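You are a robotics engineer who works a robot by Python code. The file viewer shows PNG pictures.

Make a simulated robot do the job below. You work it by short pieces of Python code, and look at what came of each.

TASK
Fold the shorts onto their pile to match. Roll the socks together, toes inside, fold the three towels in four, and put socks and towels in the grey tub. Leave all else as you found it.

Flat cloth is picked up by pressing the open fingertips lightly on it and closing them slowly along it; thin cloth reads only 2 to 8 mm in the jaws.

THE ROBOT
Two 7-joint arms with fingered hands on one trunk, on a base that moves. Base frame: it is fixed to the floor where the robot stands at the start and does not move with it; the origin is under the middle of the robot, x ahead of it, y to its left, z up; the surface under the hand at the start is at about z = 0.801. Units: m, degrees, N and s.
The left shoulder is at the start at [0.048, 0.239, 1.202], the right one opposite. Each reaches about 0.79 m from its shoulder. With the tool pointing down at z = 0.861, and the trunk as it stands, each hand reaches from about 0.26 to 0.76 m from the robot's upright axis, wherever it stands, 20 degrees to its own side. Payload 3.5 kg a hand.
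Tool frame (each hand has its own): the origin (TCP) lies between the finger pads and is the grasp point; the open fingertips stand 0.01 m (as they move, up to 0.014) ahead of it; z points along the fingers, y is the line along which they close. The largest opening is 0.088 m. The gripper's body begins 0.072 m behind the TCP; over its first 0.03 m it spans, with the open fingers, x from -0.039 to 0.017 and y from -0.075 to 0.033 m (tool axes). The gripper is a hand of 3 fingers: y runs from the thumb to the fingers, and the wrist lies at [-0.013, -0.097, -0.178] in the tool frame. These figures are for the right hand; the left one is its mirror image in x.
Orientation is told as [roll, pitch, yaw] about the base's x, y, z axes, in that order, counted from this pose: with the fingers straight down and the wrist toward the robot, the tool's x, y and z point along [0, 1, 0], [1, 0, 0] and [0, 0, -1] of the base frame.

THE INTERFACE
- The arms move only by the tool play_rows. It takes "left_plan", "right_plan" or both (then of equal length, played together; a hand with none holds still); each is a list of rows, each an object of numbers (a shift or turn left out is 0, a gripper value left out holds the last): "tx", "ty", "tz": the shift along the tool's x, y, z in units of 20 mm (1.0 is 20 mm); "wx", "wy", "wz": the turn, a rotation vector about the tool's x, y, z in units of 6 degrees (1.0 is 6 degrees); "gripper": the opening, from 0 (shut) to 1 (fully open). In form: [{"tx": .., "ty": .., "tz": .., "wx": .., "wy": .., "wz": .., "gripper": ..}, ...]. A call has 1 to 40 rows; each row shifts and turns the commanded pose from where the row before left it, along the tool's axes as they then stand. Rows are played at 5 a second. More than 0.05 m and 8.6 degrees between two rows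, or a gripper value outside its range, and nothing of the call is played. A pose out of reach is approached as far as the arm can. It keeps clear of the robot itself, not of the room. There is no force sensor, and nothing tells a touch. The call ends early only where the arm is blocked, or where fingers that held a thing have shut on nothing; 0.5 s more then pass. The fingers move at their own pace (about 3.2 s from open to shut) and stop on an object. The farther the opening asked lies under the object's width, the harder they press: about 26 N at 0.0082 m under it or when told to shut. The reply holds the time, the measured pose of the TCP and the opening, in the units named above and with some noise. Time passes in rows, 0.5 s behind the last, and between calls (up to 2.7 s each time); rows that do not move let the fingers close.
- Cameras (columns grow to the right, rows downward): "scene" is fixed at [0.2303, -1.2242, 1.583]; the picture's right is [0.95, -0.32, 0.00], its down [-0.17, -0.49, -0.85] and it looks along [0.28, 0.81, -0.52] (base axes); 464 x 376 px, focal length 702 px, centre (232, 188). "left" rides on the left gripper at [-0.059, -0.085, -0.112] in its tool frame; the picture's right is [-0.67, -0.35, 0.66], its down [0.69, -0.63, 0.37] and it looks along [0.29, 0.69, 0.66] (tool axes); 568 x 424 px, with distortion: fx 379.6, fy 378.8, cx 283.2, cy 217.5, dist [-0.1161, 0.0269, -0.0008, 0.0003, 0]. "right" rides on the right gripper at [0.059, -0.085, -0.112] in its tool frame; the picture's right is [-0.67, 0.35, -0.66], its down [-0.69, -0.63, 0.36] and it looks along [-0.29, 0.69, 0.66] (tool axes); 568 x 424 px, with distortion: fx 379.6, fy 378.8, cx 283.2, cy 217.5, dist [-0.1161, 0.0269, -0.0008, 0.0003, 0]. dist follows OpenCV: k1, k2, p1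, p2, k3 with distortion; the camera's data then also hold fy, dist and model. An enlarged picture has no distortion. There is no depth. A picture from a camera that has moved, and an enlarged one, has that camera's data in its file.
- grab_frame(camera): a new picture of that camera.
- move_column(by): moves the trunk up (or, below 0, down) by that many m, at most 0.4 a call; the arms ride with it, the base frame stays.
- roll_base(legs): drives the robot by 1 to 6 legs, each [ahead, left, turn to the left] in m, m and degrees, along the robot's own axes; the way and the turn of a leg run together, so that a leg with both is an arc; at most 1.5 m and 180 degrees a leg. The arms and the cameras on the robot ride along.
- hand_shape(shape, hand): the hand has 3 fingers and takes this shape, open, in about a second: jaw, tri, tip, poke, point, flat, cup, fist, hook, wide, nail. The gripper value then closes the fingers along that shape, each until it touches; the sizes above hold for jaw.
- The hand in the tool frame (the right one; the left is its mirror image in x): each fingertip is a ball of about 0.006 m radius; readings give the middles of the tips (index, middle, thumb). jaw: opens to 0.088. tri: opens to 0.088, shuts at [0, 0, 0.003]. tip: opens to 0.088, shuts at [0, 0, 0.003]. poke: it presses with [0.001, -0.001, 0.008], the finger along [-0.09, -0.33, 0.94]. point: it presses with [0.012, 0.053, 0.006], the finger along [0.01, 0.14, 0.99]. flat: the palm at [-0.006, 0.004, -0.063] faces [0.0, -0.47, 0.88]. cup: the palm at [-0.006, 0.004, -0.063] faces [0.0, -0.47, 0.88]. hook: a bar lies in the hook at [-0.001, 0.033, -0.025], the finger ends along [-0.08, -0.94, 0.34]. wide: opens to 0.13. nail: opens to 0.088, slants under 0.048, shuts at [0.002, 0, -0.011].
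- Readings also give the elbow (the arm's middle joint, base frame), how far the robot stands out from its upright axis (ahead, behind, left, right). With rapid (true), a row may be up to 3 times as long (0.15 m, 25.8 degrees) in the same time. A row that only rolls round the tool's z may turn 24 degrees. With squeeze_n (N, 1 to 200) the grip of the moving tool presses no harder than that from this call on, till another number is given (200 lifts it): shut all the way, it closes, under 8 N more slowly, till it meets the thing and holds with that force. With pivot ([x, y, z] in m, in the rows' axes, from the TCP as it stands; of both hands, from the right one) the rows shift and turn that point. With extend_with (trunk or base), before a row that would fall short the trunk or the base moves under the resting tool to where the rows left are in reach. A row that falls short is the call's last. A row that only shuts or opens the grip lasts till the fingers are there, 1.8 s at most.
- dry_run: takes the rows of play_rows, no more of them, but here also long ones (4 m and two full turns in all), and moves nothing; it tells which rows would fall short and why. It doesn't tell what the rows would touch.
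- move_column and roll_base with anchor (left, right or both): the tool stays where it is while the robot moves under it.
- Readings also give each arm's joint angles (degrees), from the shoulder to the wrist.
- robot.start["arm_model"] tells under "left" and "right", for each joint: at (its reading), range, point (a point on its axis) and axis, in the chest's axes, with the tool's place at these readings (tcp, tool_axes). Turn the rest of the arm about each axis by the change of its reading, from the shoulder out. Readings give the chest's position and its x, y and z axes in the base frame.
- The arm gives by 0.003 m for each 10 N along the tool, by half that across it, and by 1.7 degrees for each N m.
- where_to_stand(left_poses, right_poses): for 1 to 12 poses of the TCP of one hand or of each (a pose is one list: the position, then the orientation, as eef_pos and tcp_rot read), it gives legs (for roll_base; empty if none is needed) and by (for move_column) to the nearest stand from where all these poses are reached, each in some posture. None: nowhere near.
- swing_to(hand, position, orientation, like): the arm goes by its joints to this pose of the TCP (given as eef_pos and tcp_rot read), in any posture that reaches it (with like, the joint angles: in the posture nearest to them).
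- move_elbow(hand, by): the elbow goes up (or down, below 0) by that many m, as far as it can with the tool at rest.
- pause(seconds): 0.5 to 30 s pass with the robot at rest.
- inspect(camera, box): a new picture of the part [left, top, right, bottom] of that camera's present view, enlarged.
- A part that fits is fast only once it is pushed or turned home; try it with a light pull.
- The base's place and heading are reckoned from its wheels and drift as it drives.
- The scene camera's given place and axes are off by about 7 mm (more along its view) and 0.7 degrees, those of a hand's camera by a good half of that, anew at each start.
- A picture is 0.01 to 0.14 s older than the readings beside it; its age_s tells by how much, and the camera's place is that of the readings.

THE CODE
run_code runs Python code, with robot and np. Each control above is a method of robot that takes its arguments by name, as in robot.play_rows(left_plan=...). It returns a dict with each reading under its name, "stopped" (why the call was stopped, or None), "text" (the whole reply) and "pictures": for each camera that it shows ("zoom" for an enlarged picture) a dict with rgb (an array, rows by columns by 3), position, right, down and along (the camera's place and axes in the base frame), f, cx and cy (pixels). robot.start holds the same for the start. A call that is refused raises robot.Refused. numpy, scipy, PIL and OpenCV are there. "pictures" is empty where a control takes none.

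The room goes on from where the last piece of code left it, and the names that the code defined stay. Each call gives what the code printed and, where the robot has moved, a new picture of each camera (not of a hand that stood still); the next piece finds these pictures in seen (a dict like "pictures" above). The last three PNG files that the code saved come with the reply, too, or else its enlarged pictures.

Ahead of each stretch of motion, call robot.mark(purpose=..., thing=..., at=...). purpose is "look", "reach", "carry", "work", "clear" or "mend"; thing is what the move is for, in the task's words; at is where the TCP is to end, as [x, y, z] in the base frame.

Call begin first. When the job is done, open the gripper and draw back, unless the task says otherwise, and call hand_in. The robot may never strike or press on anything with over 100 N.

Request:
begin()

```text
The code runs in /workdir/runs/start0.
t: 0.0
left_eef_pos: [0.4814, 0.1877, 1.0092]
left_tcp_rot: [0.0, 0.0, -0.1]
left_grip_width: 0.0878
left_shape: jaw
left_fingertips: [[-0.0047, 0.0492, 0.0018], [0.0092, 0.0503, 0.0027], [0.0001, -0.05, 0.0009]]
left_joint angles: [37.6, -13.2, 13.2, 121.5, 40.2, -144.1, 45.9]
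left_elbow: [0.211, 0.155, 0.961]
right_eef_pos: [0.482, -0.2275, 1.0476]
right_tcp_rot: [0.3, -0.1, -0.2]
right_grip_width: 0.0876
right_shape: jaw
right_fingertips: [[0.0046, 0.0495, 0.0021], [-0.009, 0.05, 0.0036], [-0.0001, -0.0499, 0.0005]]
right_joint angles: [46.9, -13.0, 24.7, 122.5, 50.6, -159.5, 49.0]
right_elbow: [0.245, -0.152, 0.989]
trunk travel left (down, up): [-0.277, 0.178]
robot x, y, heading: [-0.0007, 0.0015, -0.0]
stands out: [0.55, 0.23, 0.31, 0.32]
chest position: [-0.0028, 0.0, 1.2031]
chest axes: [[0.9963, 0.0, -0.0864], [0.0, 1.0, 0.0], [0.0864, 0.0, 0.9963]]
at 0 s; pictures: scene, right, left
```

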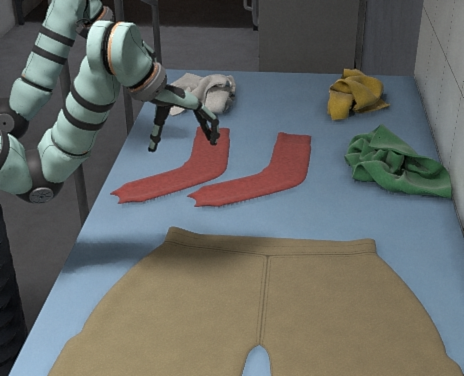

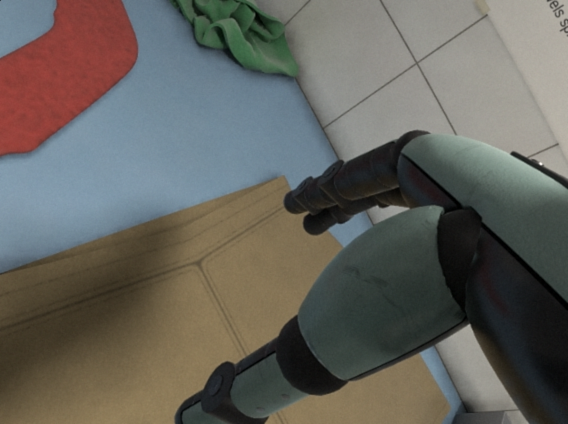

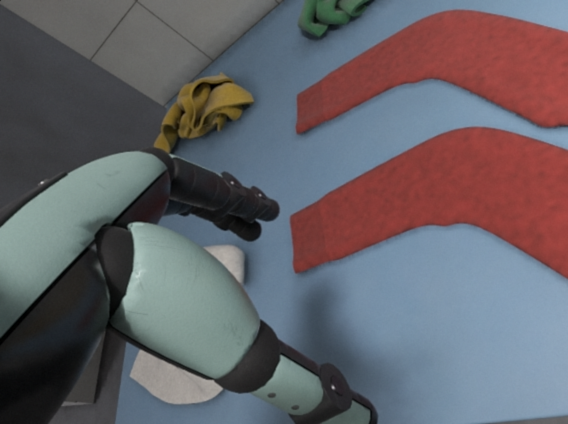

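```python
import json
s=robot.start
for k,v in s.items():
    if k=='pictures':
        for c,p in v.items():
            print(c,{kk:(vv if kk!='rgb' else vv.shape) for kk,vv in p.items()})
    elif k!='text': print(k,v)
print([m for m in dir(robot) if not m.startswith('_')])
from PIL import Image
for c,p in s['pictures'].items():
    im=Image.fromarray(p['rgb']); im.resize((im.width*2,im.height*2),Image.LANCZOS).save(f's_{c}.png')
```

```text
stopped None
t 0.0
left_eef_pos [0.4814, 0.1877, 1.0092]
left_tcp_rot [0.0, 0.0, -0.1]
left_grip_width 0.0878
left_shape jaw
left_fingertips [[-0.0047, 0.0492, 0.0018], [0.0092, 0.0503, 0.0027], [0.0001, -0.05, 0.0009]]
left_joint angles [37.6, -13.2, 13.2, 121.5, 40.2, -144.1, 45.9]
left_elbow [0.211, 0.155, 0.961]
right_eef_pos [0.482, -0.2275, 1.0476]
right_tcp_rot [0.3, -0.1, -0.2]
right_grip_width 0.0876
right_shape jaw
right_fingertips [[0.0046, 0.0495, 0.0021], [-0.009, 0.05, 0.0036], [-0.0001, -0.0499, 0.0005]]
right_joint angles [46.9, -13.0, 24.7, 122.5, 50.6, -159.5, 49.0]
right_elbow [0.245, -0.152, 0.989]
trunk travel left (down, up) [-0.277, 0.178]
robot x, y, heading [-0.0007, 0.0015, -0.0]
stands out [0.55, 0.23, 0.31, 0.32]
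chest position [-0.0028, 0.0, 1.2031]
chest axes [[0.9963, 0.0, -0.0864], [0.0, 1.0, 0.0], [0.0864, 0.0, 0.9963]]
scene {'position': array([ 0.2303, -1.2242,  1.583 ]), 'right': array([ 0.9465, -0.3226,  0.    ]), 'down': array([-0.1679, -0.4927, -0.8538]), 'along': array([ 0.2755,  0.8082, -0.5205]), 'f': 701.6, 'cx': 232.0, 'cy': 188.0, 'age_s': 0.09, 'rgb': (376, 464, 3)}
right {'position': array([ 0.3977, -0.1683,  1.1598]), 'right': array([ 0.3451, -0.6748,  0.6524]), 'down': array([-0.632 , -0.6809, -0.37  ]), 'along': array([ 0.6939, -0.2847, -0.6614]), 'f': 379.6, 'cx': 283.2, 'cy': 217.5, 'fy': 378.8, 'dist': array([-0.1161,  0.0269, -0.0008,  0.0003,  0.    ]), 'model': 'radial', 'age_s': 0.086, 'rgb': (424, 568, 3)}
left {'position': array([0.3968, 0.1285, 1.1212]), 'right': array([-0.3499, -0.6687, -0.6561]), 'down': array([-0.6284,  0.687 , -0.365 ]), 'along': array([ 0.6948,  0.2845, -0.6606]), 'f': 379.6, 'cx': 283.2, 'cy': 217.5, 'fy': 378.8, 'dist': array([-0.1161,  0.0269, -0.0008,  0.0003,  0.    ]), 'model': 'radial', 'age_s': 0.1, 'rgb': (424, 568, 3)}
arm_model {'left': {'at': [37.63, -13.24, 13.15, 121.47, 40.18, -144.12, 45.88], 'range': [[-66.0, 170.0], [-23.0, 147.0], [-147.0, 147.0], [2.0, 144.0], [-164.0, 164.0], [-164.0, 164.0], [-172.0, 172.0]], 'point': [[0.0386, 0.1731, -0.0011], [0.0507, 0.2392, 0.0029], [0.0984, 0.2137, -0.0695], [0.2338, 0.1554, -0.2229], [0.2999, 0.1655, -0.1541], [0.3858, 0.2006, 0.0167], [0.4226, 0.2005, -0.0241]], 'axis': [[0.0004, -0.9554, -0.2955], [0.7913, -0.1804, 0.5843], [-0.5275, 0.282, 0.8014], [-0.1212, -0.9586, 0.2576], [-0.4419, -0.1803, -0.8788], [-0.7978, -0.6013, -0.0446], [-0.6693, 0.001, 0.743]], 'slides': [False, False, False, False, False, False, False], 'tcp': [0.4979, 0.1877, -0.1519], 'tool_axes':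 [[0.0019, 1.0, 0.0003], [0.9962, -0.0019, 0.0873], [0.0873, 0.0002, -0.9962]]}, 'right': {'at': [46.89, -13.03, 24.7, 122.46, 50.62, -159.45, 49.04], 'range': [[-66.0, 170.0], [-23.0, 147.0], [-147.0, 147.0], [2.0, 144.0], [-164.0, 164.0], [-164.0, 164.0], [-172.0, 172.0]], 'point': [[0.0386, -0.173, -0.0011], [0.0531, -0.2385, 0.005], [0.1102, -0.2108, -0.0594], [0.2657, -0.1518, -0.192], [0.3218, -0.1771, -0.1184], [0.3828, -0.2405, 0.0549], [0.4196, -0.2404, 0.0141]], 'axis': [[-0.0004, -0.9553, 0.2956], [-0.6825, -0.2158, -0.6983], [0.6318, 0.3063, -0.7121], [0.0486, -0.9325, -0.3579], [0.3138, -0.3259, 0.8918], [0.8183, -0.5712, 0.0642], [0.6702, 0.0011, -0.7422]], 'slides': [False, False, False, False, False, False, False], 'tcp': [0.4951, -0.2274, -0.1136], 'tool_axes': [[0.0039, 1.0, 0.0049], [0.9961, -0.0043, 0.0886], [0.0886, 0.0046, -0.9961]]}}
['Refused', 'start']
at 0 s; pictures: s_scene.png, s_right.png, s_left.png
```

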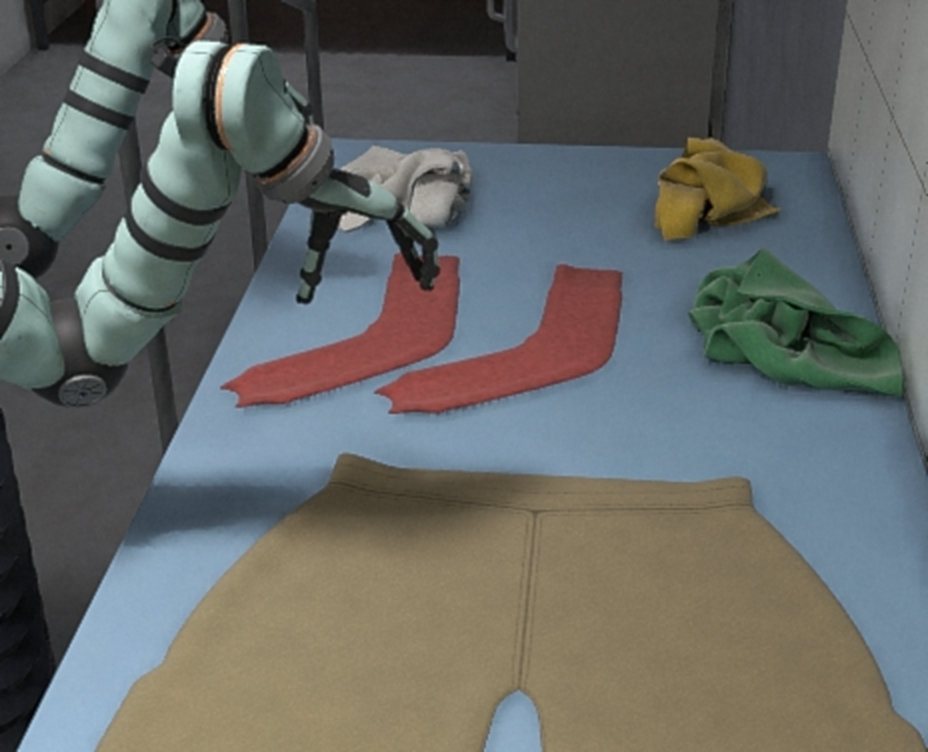

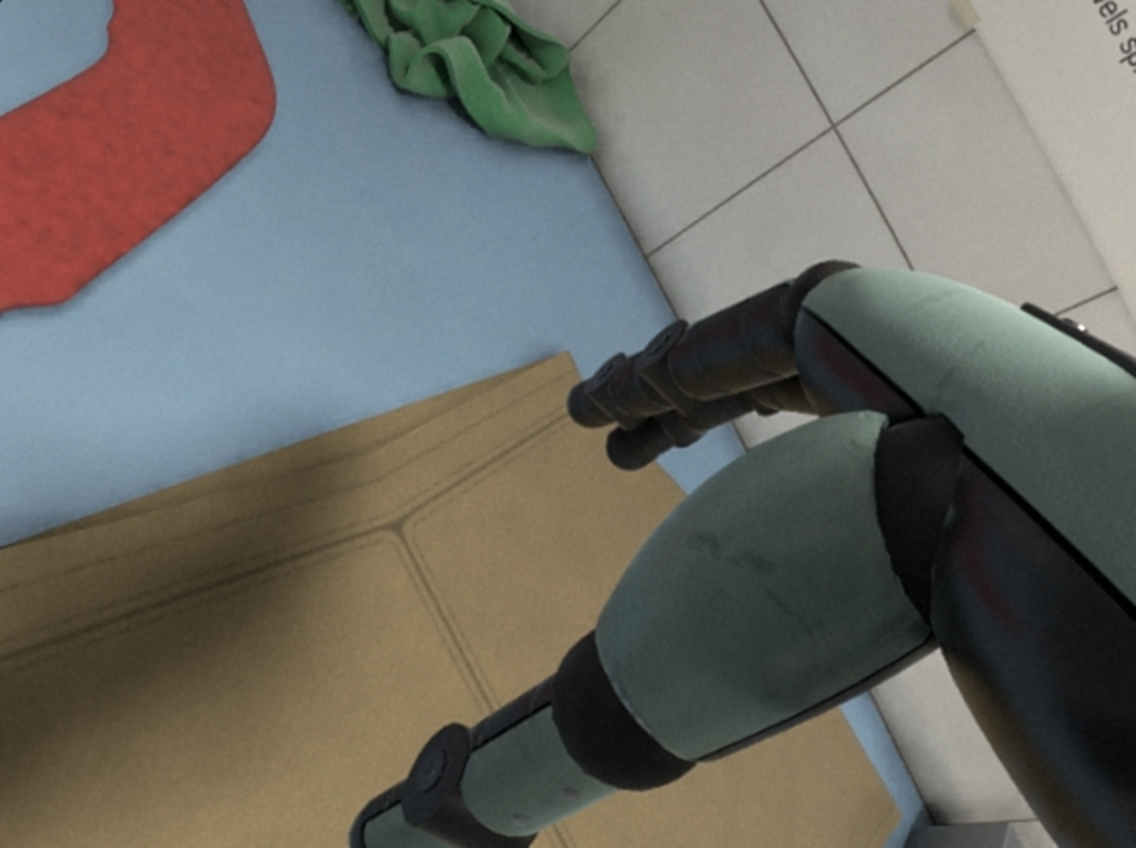

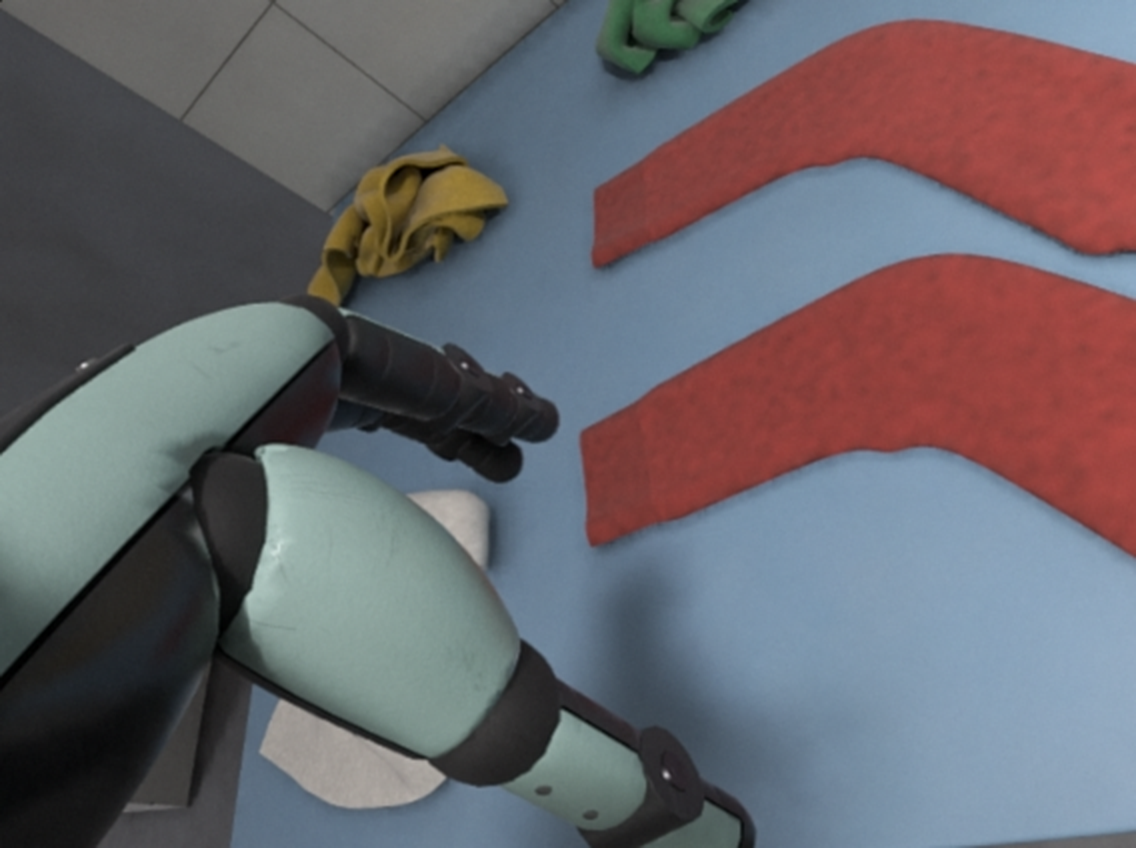

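```python
import cv2, numpy as np
from PIL import Image, ImageDraw
from scipy.spatial.transform import Rotation as Rot
ZT=0.801
def proj(p,P):
    P=np.atleast_2d(np.asarray(P,float)); d=P-np.asarray(p['position'])
    x=d@p['right']; y=d@p['down']; z=d@p['along']
    zz=np.where(z>1e-3,z,np.nan); x=x/zz; y=y/zz
    if p.get('dist') is not None:
        k1,k2,p1,p2,k3=p['dist']; r2=x*x+y*y
        r2=np.where(r2>1.6,np.nan,r2)
        f=1+k1*r2+k2*r2**2+k3*r2**3
        x,y=x*f+2*p1*x*y+p2*(r2+2*x*x), y*f+p1*(r2+2*y*y)+2*p2*x*y
    return np.c_[p['cx']+p['f']*x, p['cy']+p.get('fy',p['f'])*y]
def ray(p,u,v):
    x=(u-p['cx'])/p['f']; y=(v-p['cy'])/p.get('fy',p['f'])
    if p.get('dist') is not None:
        K=np.array([[p['f'],0,p['cx']],[0,p.get('fy',p['f']),p['cy']],[0,0,1.]])
        x,y=cv2.undistortPointsIter(np.array([[[u,v]]],float),K,np.array(p['dist']),None,None,(3,50,1e-9))[0,0]
    d=x*np.array(p['right'])+y*np.array(p['down'])+np.array(p['along'])
    return d/np.linalg.norm(d)
def px(p,u,v,z=ZT):
    d=ray(p,u,v); o=np.array(p['position']); return o+d*(z-o[2])/d[2]
def tri(obs):
    A=np.zeros((3,3));b=np.zeros(3)
    for p,u,v in obs:
        d=ray(p,u,v);M=np.eye(3)-np.outer(d,d);A+=M;b+=M@np.array(p['position'])
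    X=np.linalg.solve(A,b)
    return X,[np.round(proj(p,X)[0]-[u,v],1) for p,u,v in obs]
def ortho(p,x0=0.25,x1=1.15,y0=-1.0,y1=0.6,res=0.0015,z=ZT,grid=0.1,name=None):
    # picture: up = +x, left = +y
    W=int((y1-y0)/res);H=int((x1-x0)/res)
    yy=y1-(np.arange(W)+.5)*res; xx=x1-(np.arange(H)+.5)*res
    Y,X=np.meshgrid(yy,xx)
    uv=proj(p,np.c_[X.ravel(),Y.ravel(),np.full(X.size,z)]); uv=np.nan_to_num(uv,nan=-99).astype(np.float32)
    im=cv2.remap(p['rgb'],uv[:,0].reshape(H,W),uv[:,1].reshape(H,W),cv2.INTER_CUBIC)
    if grid:
        I=Image.fromarray(im);D=ImageDraw.Draw(I,'RGBA')
        for gx in np.arange(np.ceil(x0/grid),np.floor(x1/grid)+1)*grid:
            r=(x1-gx)/res; D.line([(0,r),(W,r)],fill=(255,255,255,70)); D.text((2,r+1),f'{gx:.2f}',fill=(255,255,0,255))
        for gy in np.arange(np.ceil(y0/grid),np.floor(y1/grid)+1)*grid:
            c=(y1-gy)/res; D.line([(c,0),(c,H)],fill=(255,255,255,70)); D.text((c+2,2),f'{gy:.2f}',fill=(255,255,0,255))
        im=np.array(I)
    if name: Image.fromarray(im).save(name)
    return im
def save(p,name,k=2):
    im=Image.fromarray(p['rgb']); im.resize((int(im.width*k),int(im.height*k)),Image.LANCZOS).save(name)
P0=robot.start['pictures']
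for c in P0: ortho(P0[c],name=f'o_{c}.png')
```

```text
at 0 s; pictures: o_scene.png, o_right.png, o_left.png
```

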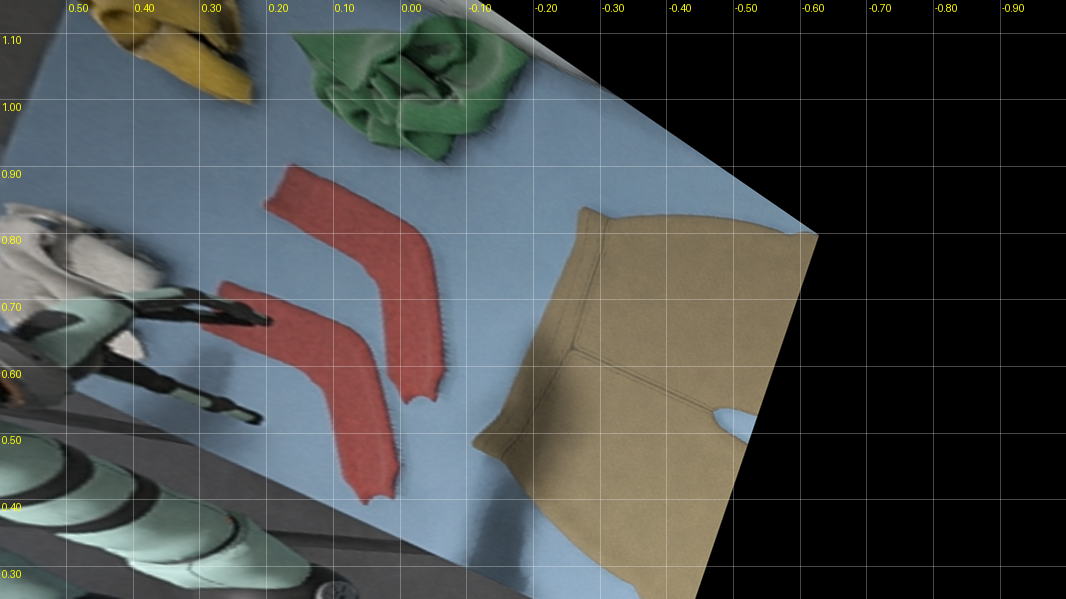

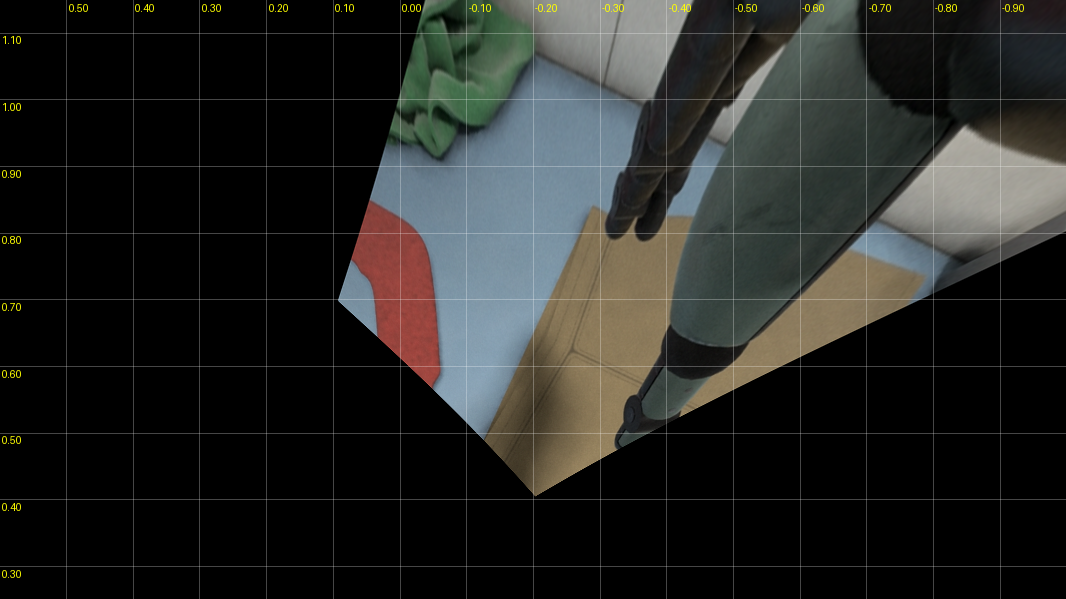

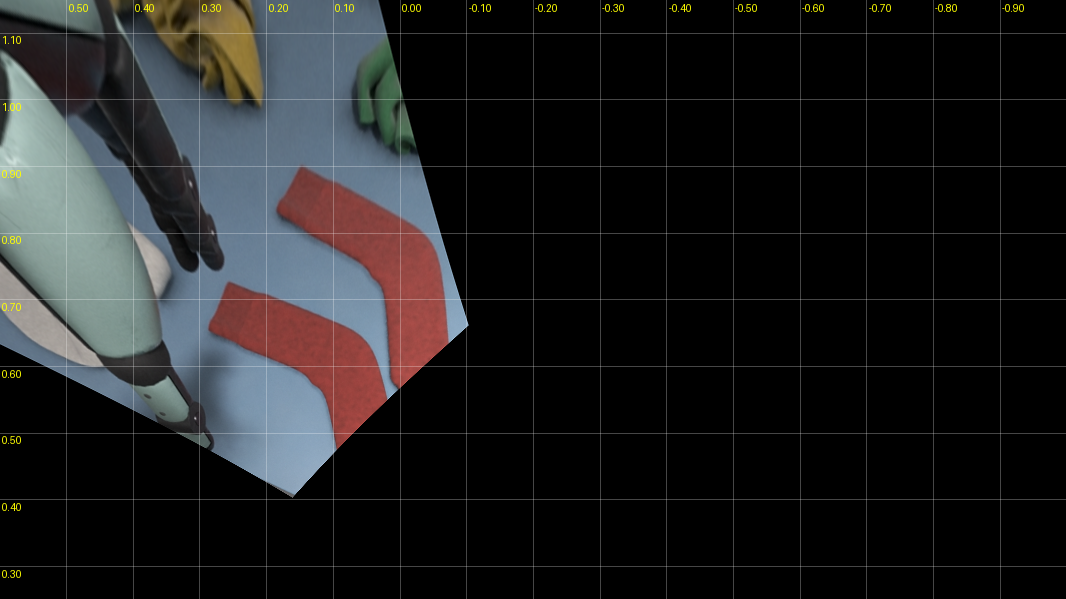

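```python
from scipy.spatial.transform import Slerp
R0=np.array([[0,1,0],[1,0,0],[0,0,-1.]]).T
def Rm(rpy): return Rot.from_euler('xyz',rpy,degrees=True).as_matrix()@R0
def rpy(R): return Rot.from_matrix(R@R0.T).as_euler('xyz',degrees=True)
TH=-25.5
def RT(): return Rot.from_euler('z',TH,degrees=True).as_matrix()
def B(u,v=None,z=None):
    p=np.array(u if v is None else [u,v,z],float); return RT()@p
def T(p): return RT().T@np.asarray(p,float)
S=dict(robot.start)
def upd(r):
    for k,v in r.items():
        if k not in('pictures',): S[k]=v
    return r
def pose(h): return np.array(S[h+'_eef_pos'],float),Rm(S[h+'_tcp_rot'])
def st(r=None):
    if r is not None and r.get('stopped'): print('STOPPED',r['stopped'])
    for h in('left','right'):
        p,R=pose(h); print(h,'T',np.round(T(p),4),'rpyT',np.round(rpy(RT().T@R),1),'w',S[h+'_grip_width'],'j',S[h+'_joint angles'],'elbT',np.round(T(S[h+'_elbow']),2))
    x,y,hd=S['robot x, y, heading']; print('base T',np.round(T([x,y,0])[:2],3),round(hd-TH,1),'trunk',S['trunk travel left (down, up)'],'chestT',np.round(T(S['chest position']),3),'out',S['stands out'],'t',S['t'])
def orthoT(p,u0=0.25,u1=1.12,v0=-1.0,v1=0.9,res=0.0015,z=ZT,grid=0.1,name=None,raw=False):
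    W=int(round((v1-v0)/res));H=int(round((u1-u0)/res))
    vv=v1-(np.arange(W)+.5)*res; uu=u1-(np.arange(H)+.5)*res
    V,U=np.meshgrid(vv,uu)
    Pb=np.c_[U.ravel(),V.ravel(),np.full(U.size,z)]@RT().T
    uv=np.nan_to_num(proj(p,Pb),nan=-99).astype(np.float32)
    im=cv2.remap(p['rgb'],uv[:,0].reshape(H,W),uv[:,1].reshape(H,W),cv2.INTER_CUBIC)
    if raw: return im
    if grid:
        I=Image.fromarray(im);D=ImageDraw.Draw(I,'RGBA')
        for g in np.arange(np.ceil(u0/grid),np.floor(u1/grid)+1)*grid:
            r=(u1-g)/res; D.line([(0,r),(W,r)],fill=(255,255,255,60)); D.text((2,r+1),f'{g:.2f}',fill=(255,255,0,255))
        for g in np.arange(np.ceil(v0/grid),np.floor(v1/grid)+1)*grid:
            c=(v1-g)/res; D.line([(c,0),(c,H)],fill=(255,255,255,60)); D.text((c+2,2),f'{g:.2f}',fill=(255,255,0,255))
        im=np.array(I)
    if name: Image.fromarray(im).save(name)
    return im
def pT(p,u,v,z=ZT): return np.round(T(px(p,u,v,z)),4)
for c in P0: orthoT(P0[c],v0=-0.6,name=f'o_{c}.png')
print(robot.where_to_stand(right_poses=[[0.45,-0.3,1.2,0,0,-45]])['text'])
```

```text
legs: []
by: 0.0
at 0 s; pictures: scene, o_scene.png, o_right.png, o_left.png
```

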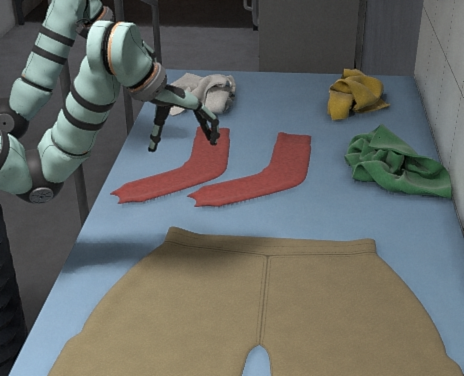

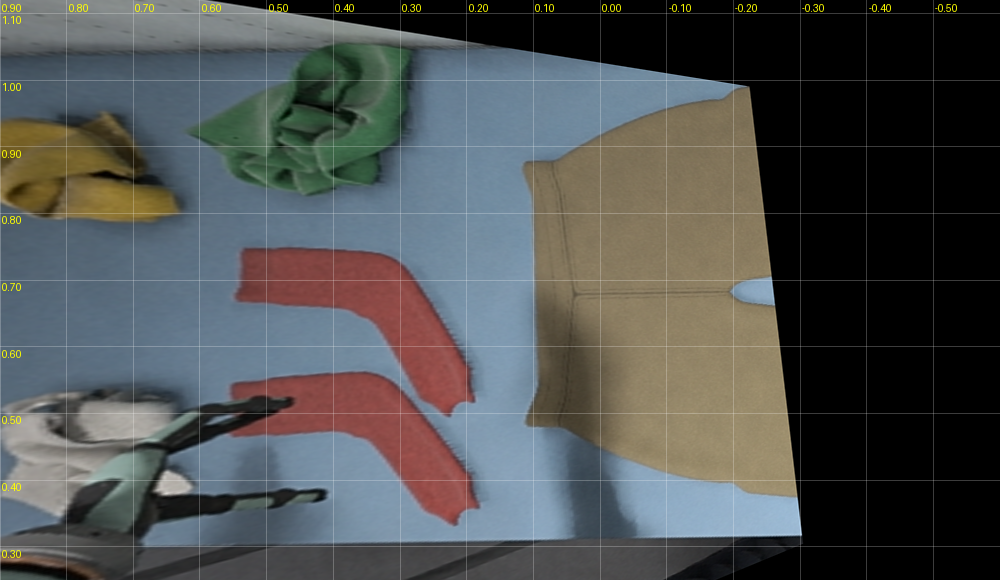

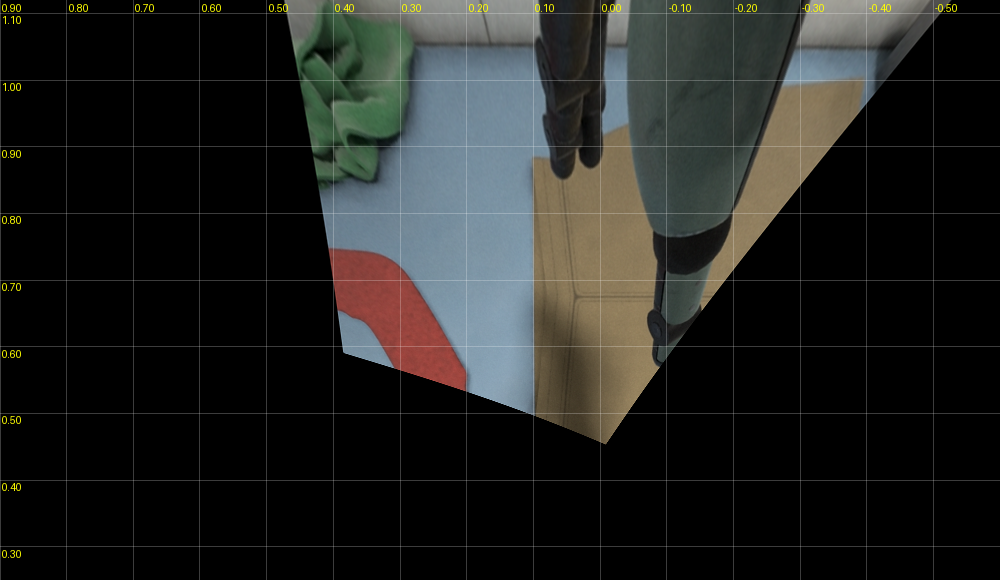

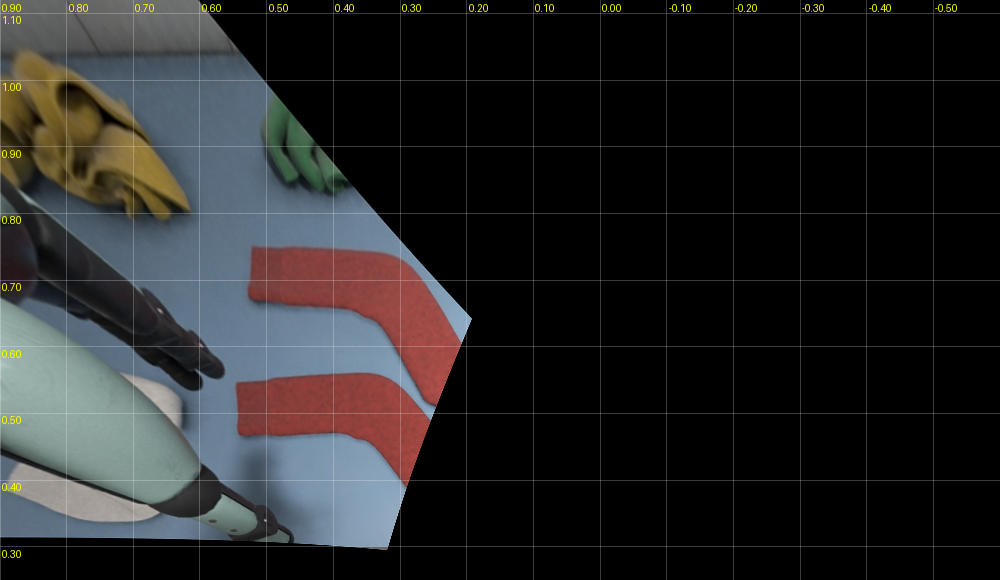

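```python
CMD={}
def sync(h=None):
    for k in([h] if h else['left','right']):
        p,R=pose(k); CMD[k]=(p,R,CMD[k][2] if k in CMD else 1.0)
sync()
def RmT(r): return RT()@Rm(r)
def seg(start,p=None,r=None,g=None,n=None,v=0.045,w=8.0,R=None):
    p0,Ra,g0=start
    p1=p0 if p is None else B(p); Rb=R if R is not None else (Ra if r is None else RmT(r)); g1=g0 if g is None else g
    rv=Rot.from_matrix(Ra.T@Rb).as_rotvec()
    m=max(1,int(np.ceil(np.linalg.norm(p1-p0)/v-1e-6)),int(np.ceil(np.degrees(np.linalg.norm(rv))/w-1e-6)))
    if n: m=max(m,n)
    return [(p0+(p1-p0)*k/m,Ra@Rot.from_rotvec(rv*k/m).as_matrix(),g0+(g1-g0)*k/m) for k in range(1,m+1)]
def mk(h,*wps,start=None):
    out=[];cur=start or CMD[h]
    for w in wps:
        s=seg(cur,**w); out+=s; cur=s[-1]
    return out
def torows(start,poses):
    rows=[];p0,Ra,_=start
    for p,R,g in poses:
        t=Ra.T@(p-p0)/0.02; w=np.degrees(Rot.from_matrix(Ra.T@R).as_rotvec())/6
        rows.append(dict(tx=float(t[0]),ty=float(t[1]),tz=float(t[2]),wx=float(w[0]),wy=float(w[1]),wz=float(w[2]),gripper=float(np.clip(g,0,1))))
        p0,Ra=p,R
    return rows
def pad(L,Rr):
    if L and Rr:
        n=max(len(L),len(Rr)); L=L+[L[-1]]*(n-len(L)); Rr=Rr+[Rr[-1]]*(n-len(Rr))
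    return L,Rr
def dry(L=None,Rr=None):
    L,Rr=pad(L,Rr); a={}
    def thin(P):
        if len(P)<=40: return P
        idx=np.round(np.linspace(0,len(P)-1,40)).astype(int); return [P[i] for i in idx]
    if L: a['left_plan']=torows(CMD['left'],thin(L))
    if Rr: a['right_plan']=torows(CMD['right'],thin(Rr))
    r=robot.dry_run(**a); print('DRY',r['text']); return r
LAST=None
def play(L=None,Rr=None,quiet=False,**kw):
    global LAST
    L,Rr=pad(L,Rr); n=len(L or Rr)
    for i in range(0,n,40):
        a={}
        if L: a['left_plan']=torows(CMD['left'],L[i:i+40])
        if Rr: a['right_plan']=torows(CMD['right'],Rr[i:i+40])
        r=upd(robot.play_rows(**a,**kw)); LAST=r
        for h,Pp in(('left',L),('right',Rr)):
            if Pp:
                CMD[h]=Pp[i:i+40][-1]
                p,R=pose(h); e=T(p-CMD[h][0]); ea=np.degrees(Rot.from_matrix(R.T@CMD[h][1]).magnitude())
                if not quiet: print(h,'err mm',np.round(e*1000,1),'deg',round(ea,1),'w',S[h+'_grip_width'])
        if r.get('stopped'):
            print('STOPPED',r['stopped']); print(r['text'][:600]); sync(); return r
    return r
def mark(purpose,thing,at): robot.mark(purpose=purpose,thing=thing,at=[round(float(x),3) for x in B(at)])
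def base_to(u,v,hd=0.0,**kw):
    x,y,h=S['robot x, y, heading']; d=B(u,v,0)[:2]-[x,y]; dth=(hd+TH)-h
    a=np.radians(h+dth/2); c,s_=np.cos(a),np.sin(a); k=np.sinc(np.radians(dth)/2/np.pi)
    leg=[float((c*d[0]+s_*d[1])/k),float((-s_*d[0]+c*d[1])/k),float(dth)]
    r=upd(robot.roll_base(legs=[leg],**kw)); sync(); 
    if r.get('stopped'): print('STOPPED',r['stopped'])
    return r
mark('look','shorts, their pile and the grey tub',[0.482,-0.2275,1.0476])
r=base_to(0,0,0); print(r['text']); st()
```

```text
t: 2.7
left_eef_pos: [0.5159, -0.0412, 1.0093]
left_tcp_rot: [0.0, 0.1, -25.8]
left_grip_width: 0.0878
left_shape: jaw
left_fingertips: [[-0.0047, 0.0492, 0.0018], [0.0092, 0.0503, 0.0027], [0.0001, -0.05, 0.0009]]
left_joint angles: [36.4, -7.1, 8.8, 121.3, 48.8, -147.6, 55.4]
left_elbow: [0.274, 0.072, 0.955]
right_eef_pos: [0.336, -0.416, 1.0478]
right_tcp_rot: [0.3, 0.0, -26.0]
right_grip_width: 0.0878
right_shape: jaw
right_fingertips: [[0.0046, 0.0495, 0.0021], [-0.009, 0.05, 0.0036], [-0.0001, -0.0499, 0.0005]]
right_joint angles: [46.9, -13.0, 24.7, 122.4, 50.6, -159.4, 49.0]
right_elbow: [0.155, -0.245, 0.989]
trunk travel left (down, up): [-0.277, 0.177]
robot x, y, heading: [-0.0009, -0.0008, -25.8]
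stands out: [0.55, 0.26, 0.31, 0.32]
chest position: [-0.002, -0.0003, 1.2035]
chest axes: [[0.8975, -0.4326, -0.086], [0.4342, 0.9008, -0.0003], [0.0776, -0.0371, 0.9963]]
left T [0.4834 0.1849 1.0093] rpyT [ 0.   0.1 -0.3] w 0.0878 j [36.4, -7.1, 8.8, 121.3, 48.8, -147.6, 55.4] elbT [0.22 0.18 0.96]
right T [ 0.4824 -0.2308  1.0478] rpyT [ 0.3  0.  -0.5] w 0.0878 j [46.9, -13.0, 24.7, 122.4, 50.6, -159.4, 49.0] elbT [ 0.25 -0.15  0.99]
base T [-0.    -0.001] -0.3 trunk [-0.277, 0.177] chestT [-2.000e-03 -1.000e-03  1.204e+00] out [0.55, 0.26, 0.31, 0.32] t 2.7
at 3 s; pictures: scene, right, left
```

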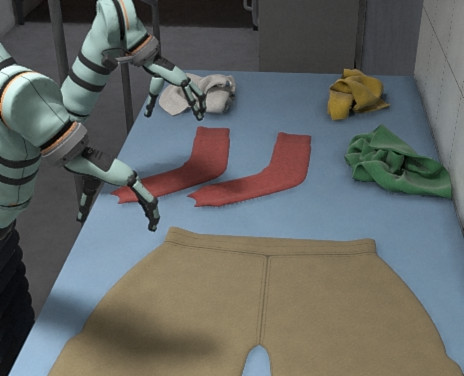

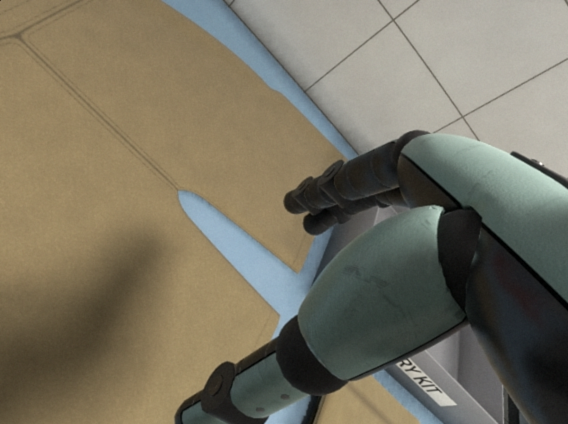

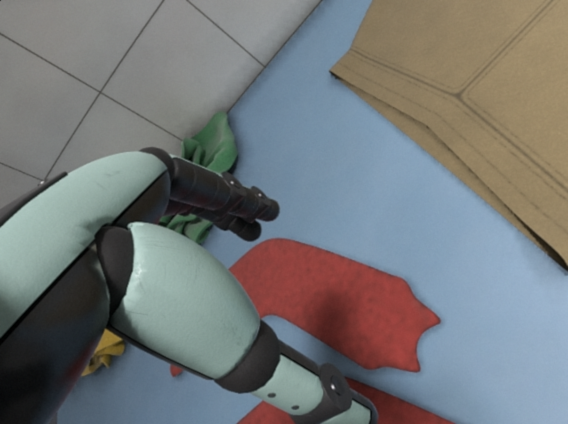

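```python
P1=dict(seen)
def wall(p,a,b,u=1.05):
    d=T(ray(p,a,b));o=T(p['position']);return np.round(o+d*(u-o[0])/d[0],3)
print([wall(P0['right'],*q) for q in[(480,5),(567,170),(560,30)]])
CAMT={'left':(np.array([-0.059,-0.085,-0.112]),),'right':(np.array([0.059,-0.085,-0.112]),)}
CAM={}
for h in('left','right'):
    p=P0[h];pp=np.array(robot.start[h+'_eef_pos']);R=Rm(robot.start[h+'_tcp_rot'])
    CAM[h]=dict(position=R.T@(p['position']-pp),right=R.T@p['right'],down=R.T@p['down'],along=R.T@p['along'])
def vcam(h,pos,r):
    R=RmT(r);c=CAM[h];q={k:P0[h][k] for k in('f','fy','cx','cy','dist')}
    q.update(position=B(pos)+R@c['position'],right=R@c['right'],down=R@c['down'],along=R@c['along']);return q
def vis(h,pos,r,pts): print(h,pos,r,np.round(proj(vcam(h,pos,r),np.array([B(q) for q in pts]))).tolist())
pts=[(0.35,-0.45,.83),(0.35,-0.8,.83),(0.68,-0.45,.83),(0.68,-0.8,.83),(1.04,-0.45,.9),(1.04,-0.85,.9)]
for pos,r in[((0.42,-0.4,1.15),(0,0,-50)),((0.42,-0.45,1.2),(0,20,-50)),((0.4,-0.45,1.2),(0,15,-70)),((0.4,-0.45,1.2),(0,25,-60))]: vis('right',pos,r,pts)
pts=[(1.05,0.03,1.13),(1.05,-0.2,1.13),(1.05,0.03,1.43),(1.05,-0.2,1.43)]
for pos,r in[((0.55,0.1,1.1),(0,-30,0)),((0.55,0.1,1.1),(0,-40,0)),((0.55,0.1,1.1),(0,-40,-15))]: vis('left',pos,r,pts)
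orthoT(P1['right'],v0=-1.0,v1=0.3,name='o1.png');
robot.inspect(camera='right',box=[280,290,568,424])
```

```text
[array([1.05 , 0.177, 1.121]), array([ 1.05 , -0.082,  1.115]), array([1.05 , 0.088, 1.185])]
right (0.42, -0.4, 1.15) (0, 0, -50) [[133.0, 414.0], [334.0, 332.0], [80.0, 139.0], [278.0, 157.0], [67.0, -100.0], [268.0, -5.0]]
right (0.42, -0.45, 1.2) (0, 20, -50) [[142.0, 333.0], [355.0, 280.0], [110.0, 81.0], [323.0, 94.0], [nan, nan], [332.0, -101.0]]
right (0.4, -0.45, 1.2) (0, 15, -70) [[136.0, 332.0], [321.0, 214.0], [7.0, 94.0], [232.0, 41.0], [nan, nan], [176.0, -175.0]]
right (0.4, -0.45, 1.2) (0, 25, -60) [[163.0, 295.0], [367.0, 218.0], [88.0, 49.0], [312.0, 29.0], [nan, nan], [295.0, -198.0]]
left (0.55, 0.1, 1.1) (0, -30, 0) [[310.0, 78.0], [416.0, -39.0], [161.0, -59.0], [263.0, -201.0]]
left (0.55, 0.1, 1.1) (0, -40, 0) [[349.0, 116.0], [456.0, 5.0], [215.0, -10.0], [311.0, -131.0]]
left (0.55, 0.1, 1.1) (0, -40, -15) [[294.0, 174.0], [386.0, 78.0], [166.0, 54.0], [259.0, -41.0]]
at 3 s; pictures: o1.png
```

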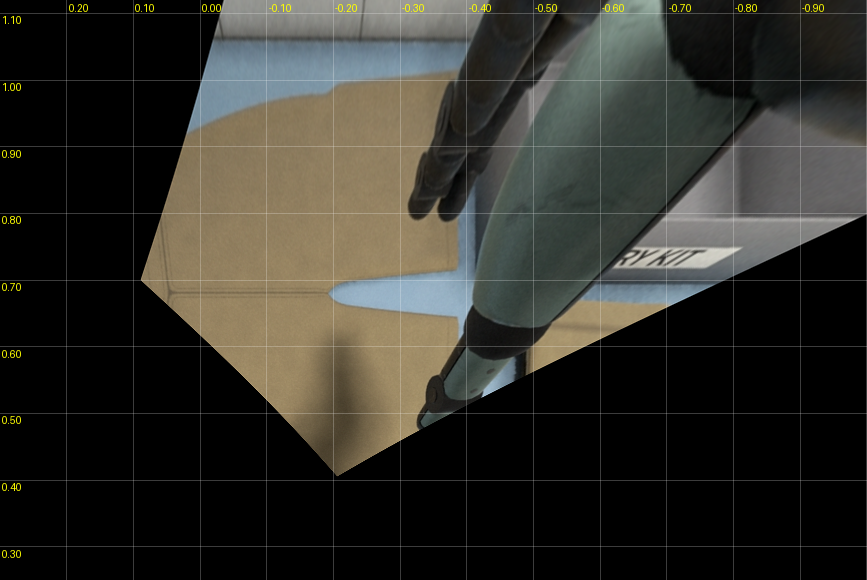

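```python
pts=[(1.05,0.18,1.115),(1.05,-0.12,1.115),(1.05,0.18,1.4),(1.05,-0.12,1.4)]
for pos,r in[((0.55,0.15,1.12),(0,-40,-5)),((0.55,0.15,1.12),(0,-40,-15)),((0.55,0.15,1.12),(0,-35,-25))]: vis('left',pos,r,pts)
L=mk('left',dict(p=(0.55,0.15,1.12),r=(0,-40,-15),n=9))
Rr=mk('right',dict(p=(0.42,-0.45,1.18),r=(0,5,-65),n=9))
d=dry(L,Rr)
```

```text
left (0.55, 0.15, 1.12) (0, -40, -5) [[304.0, 194.0], [433.0, 60.0], [182.0, 79.0], [304.0, -63.0]]
left (0.55, 0.15, 1.12) (0, -40, -15) [[269.0, 231.0], [389.0, 104.0], [147.0, 117.0], [268.0, -10.0]]
left (0.55, 0.15, 1.12) (0, -35, -25) [[217.0, 253.0], [329.0, 126.0], [85.0, 139.0], [210.0, 15.0]]
DRY every row is in reach
left fingertips at the last pose, as now bent (base frame): [[0.586, -0.13, 1.149], [0.596, -0.12, 1.149], [0.531, -0.077, 1.087]]
right fingertips at the last pose, as now bent (base frame): [[0.189, -0.635, 1.173], [0.175, -0.636, 1.172], [0.185, -0.537, 1.183]]
at 3 s; pictures: scene
```

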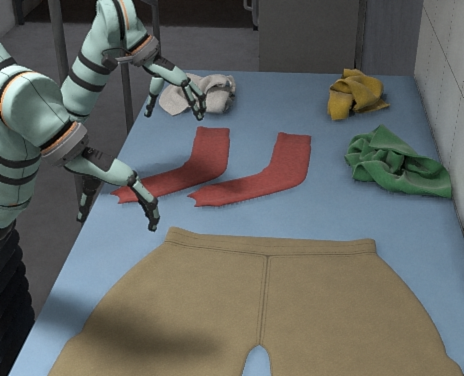

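```python
vis('left',(0.5,0.15,1.13),(0,-42,-5),pts)
L=mk('left',dict(p=(0.5,0.15,1.13),r=(0,-42,-5),n=9))
mark('look','pile of shorts and the paper on the wall',(0.42,-0.45,1.18))
play(L,Rr); st()
```

```text
left (0.5, 0.15, 1.13) (0, -42, -5) [[317.0, 201.0], [437.0, 79.0], [205.0, 94.0], [318.0, -34.0]]
left err mm [-1.  -0.5 -0.3] deg 0.2 w 0.0878
right err mm [-0.4 -0.2 -0.2] deg 0.1 w 0.0878
left T [0.499  0.1495 1.1297] rpyT [  0.2 -42.   -5. ] w 0.0878 j [32.8, 20.8, -13.9, 137.6, 28.6, -101.4, 59.1] elbT [0.22 0.32 0.96]
right T [ 0.4196 -0.4502  1.1798] rpyT [ -0.1   5.  -65. ] w 0.0878 j [77.5, 5.6, 51.5, 111.3, -5.4, -153.7, 48.8] elbT [ 0.35 -0.22  1.13]
base T [-0.001 -0.001] -0.3 trunk [-0.277, 0.177] chestT [-0.002 -0.002  1.204] out [0.54, 0.26, 0.39, 0.51] t 5.7
at 6 s; pictures: scene, right, left
```

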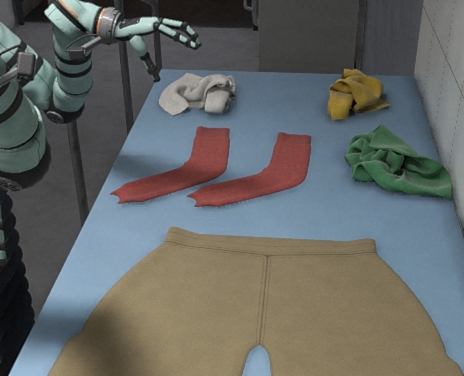

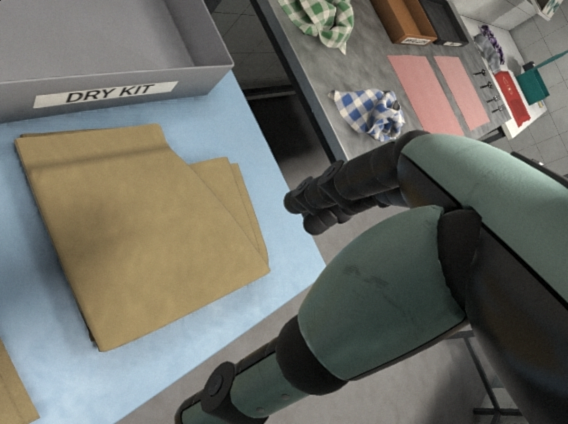

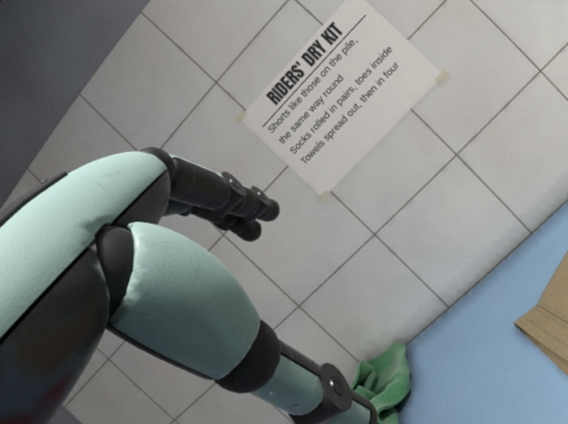

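```python
P2=dict(seen)
z=robot.inspect(camera='right',box=[0,100,300,370])['pictures']['zoom']; Zp=z
print(z['rgb'].shape)
save(z,'z1.png',1.6)
orthoT(P2['right'],u0=0.25,u1=0.85,v0=-1.0,v1=-0.3,res=0.0007,z=0.825,grid=0.05,name='o1.png')
z=robot.inspect(camera='left',box=[230,0,460,210])['pictures']['zoom']; save(z,'z2.png',1)
```

```text
(421, 568, 3)
at 6 s; pictures: z1.png, o1.png, z2.png
```

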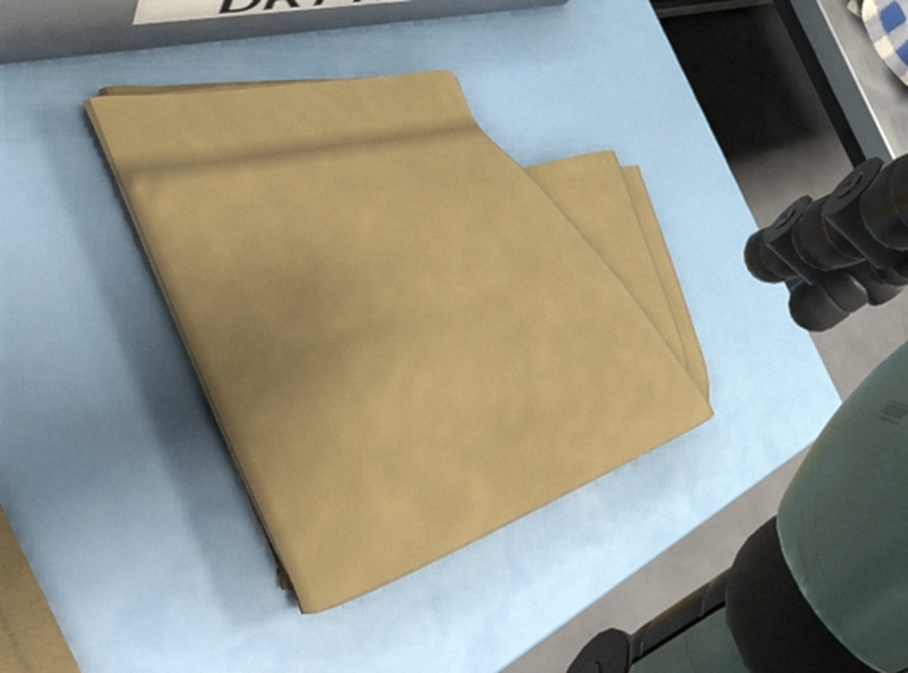

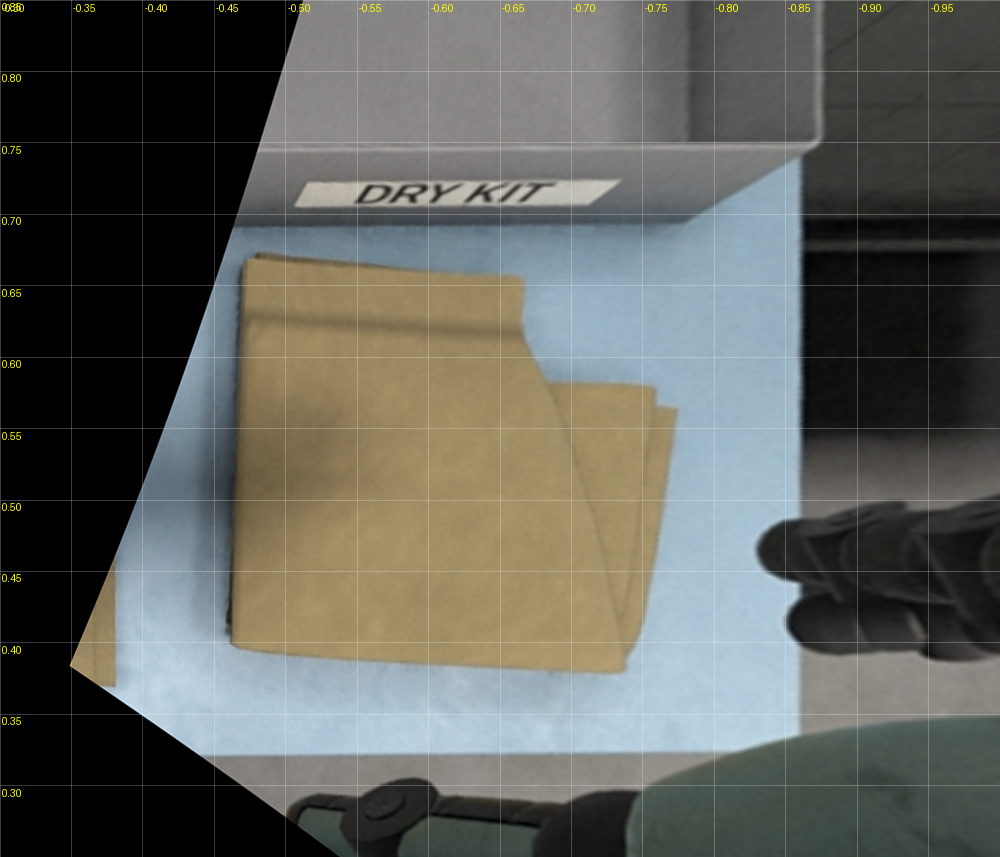

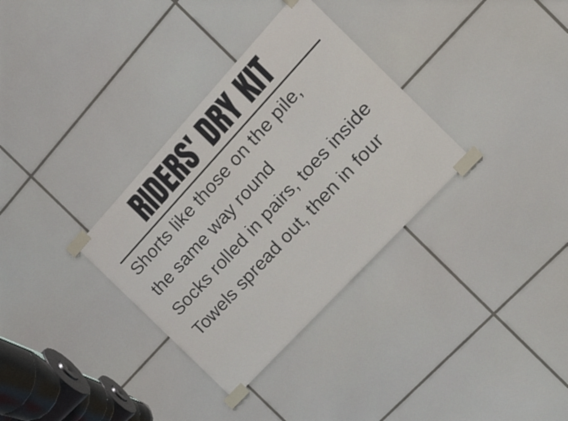

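```python
for i,b in enumerate([[60,290,150,360],[0,115,90,185],[190,140,290,290]]):
    z=robot.inspect(camera='right',box=b)['pictures']['zoom']; 
    im=np.clip((z['rgb']/255.)**0.7*255,0,255).astype(np.uint8); Image.fromarray(im).resize((im.shape[1]*3//2,im.shape[0]*3//2),Image.LANCZOS).save(f'z{i}.png')
```

```text
at 6 s; pictures: z0.png, z1.png, z2.png
```

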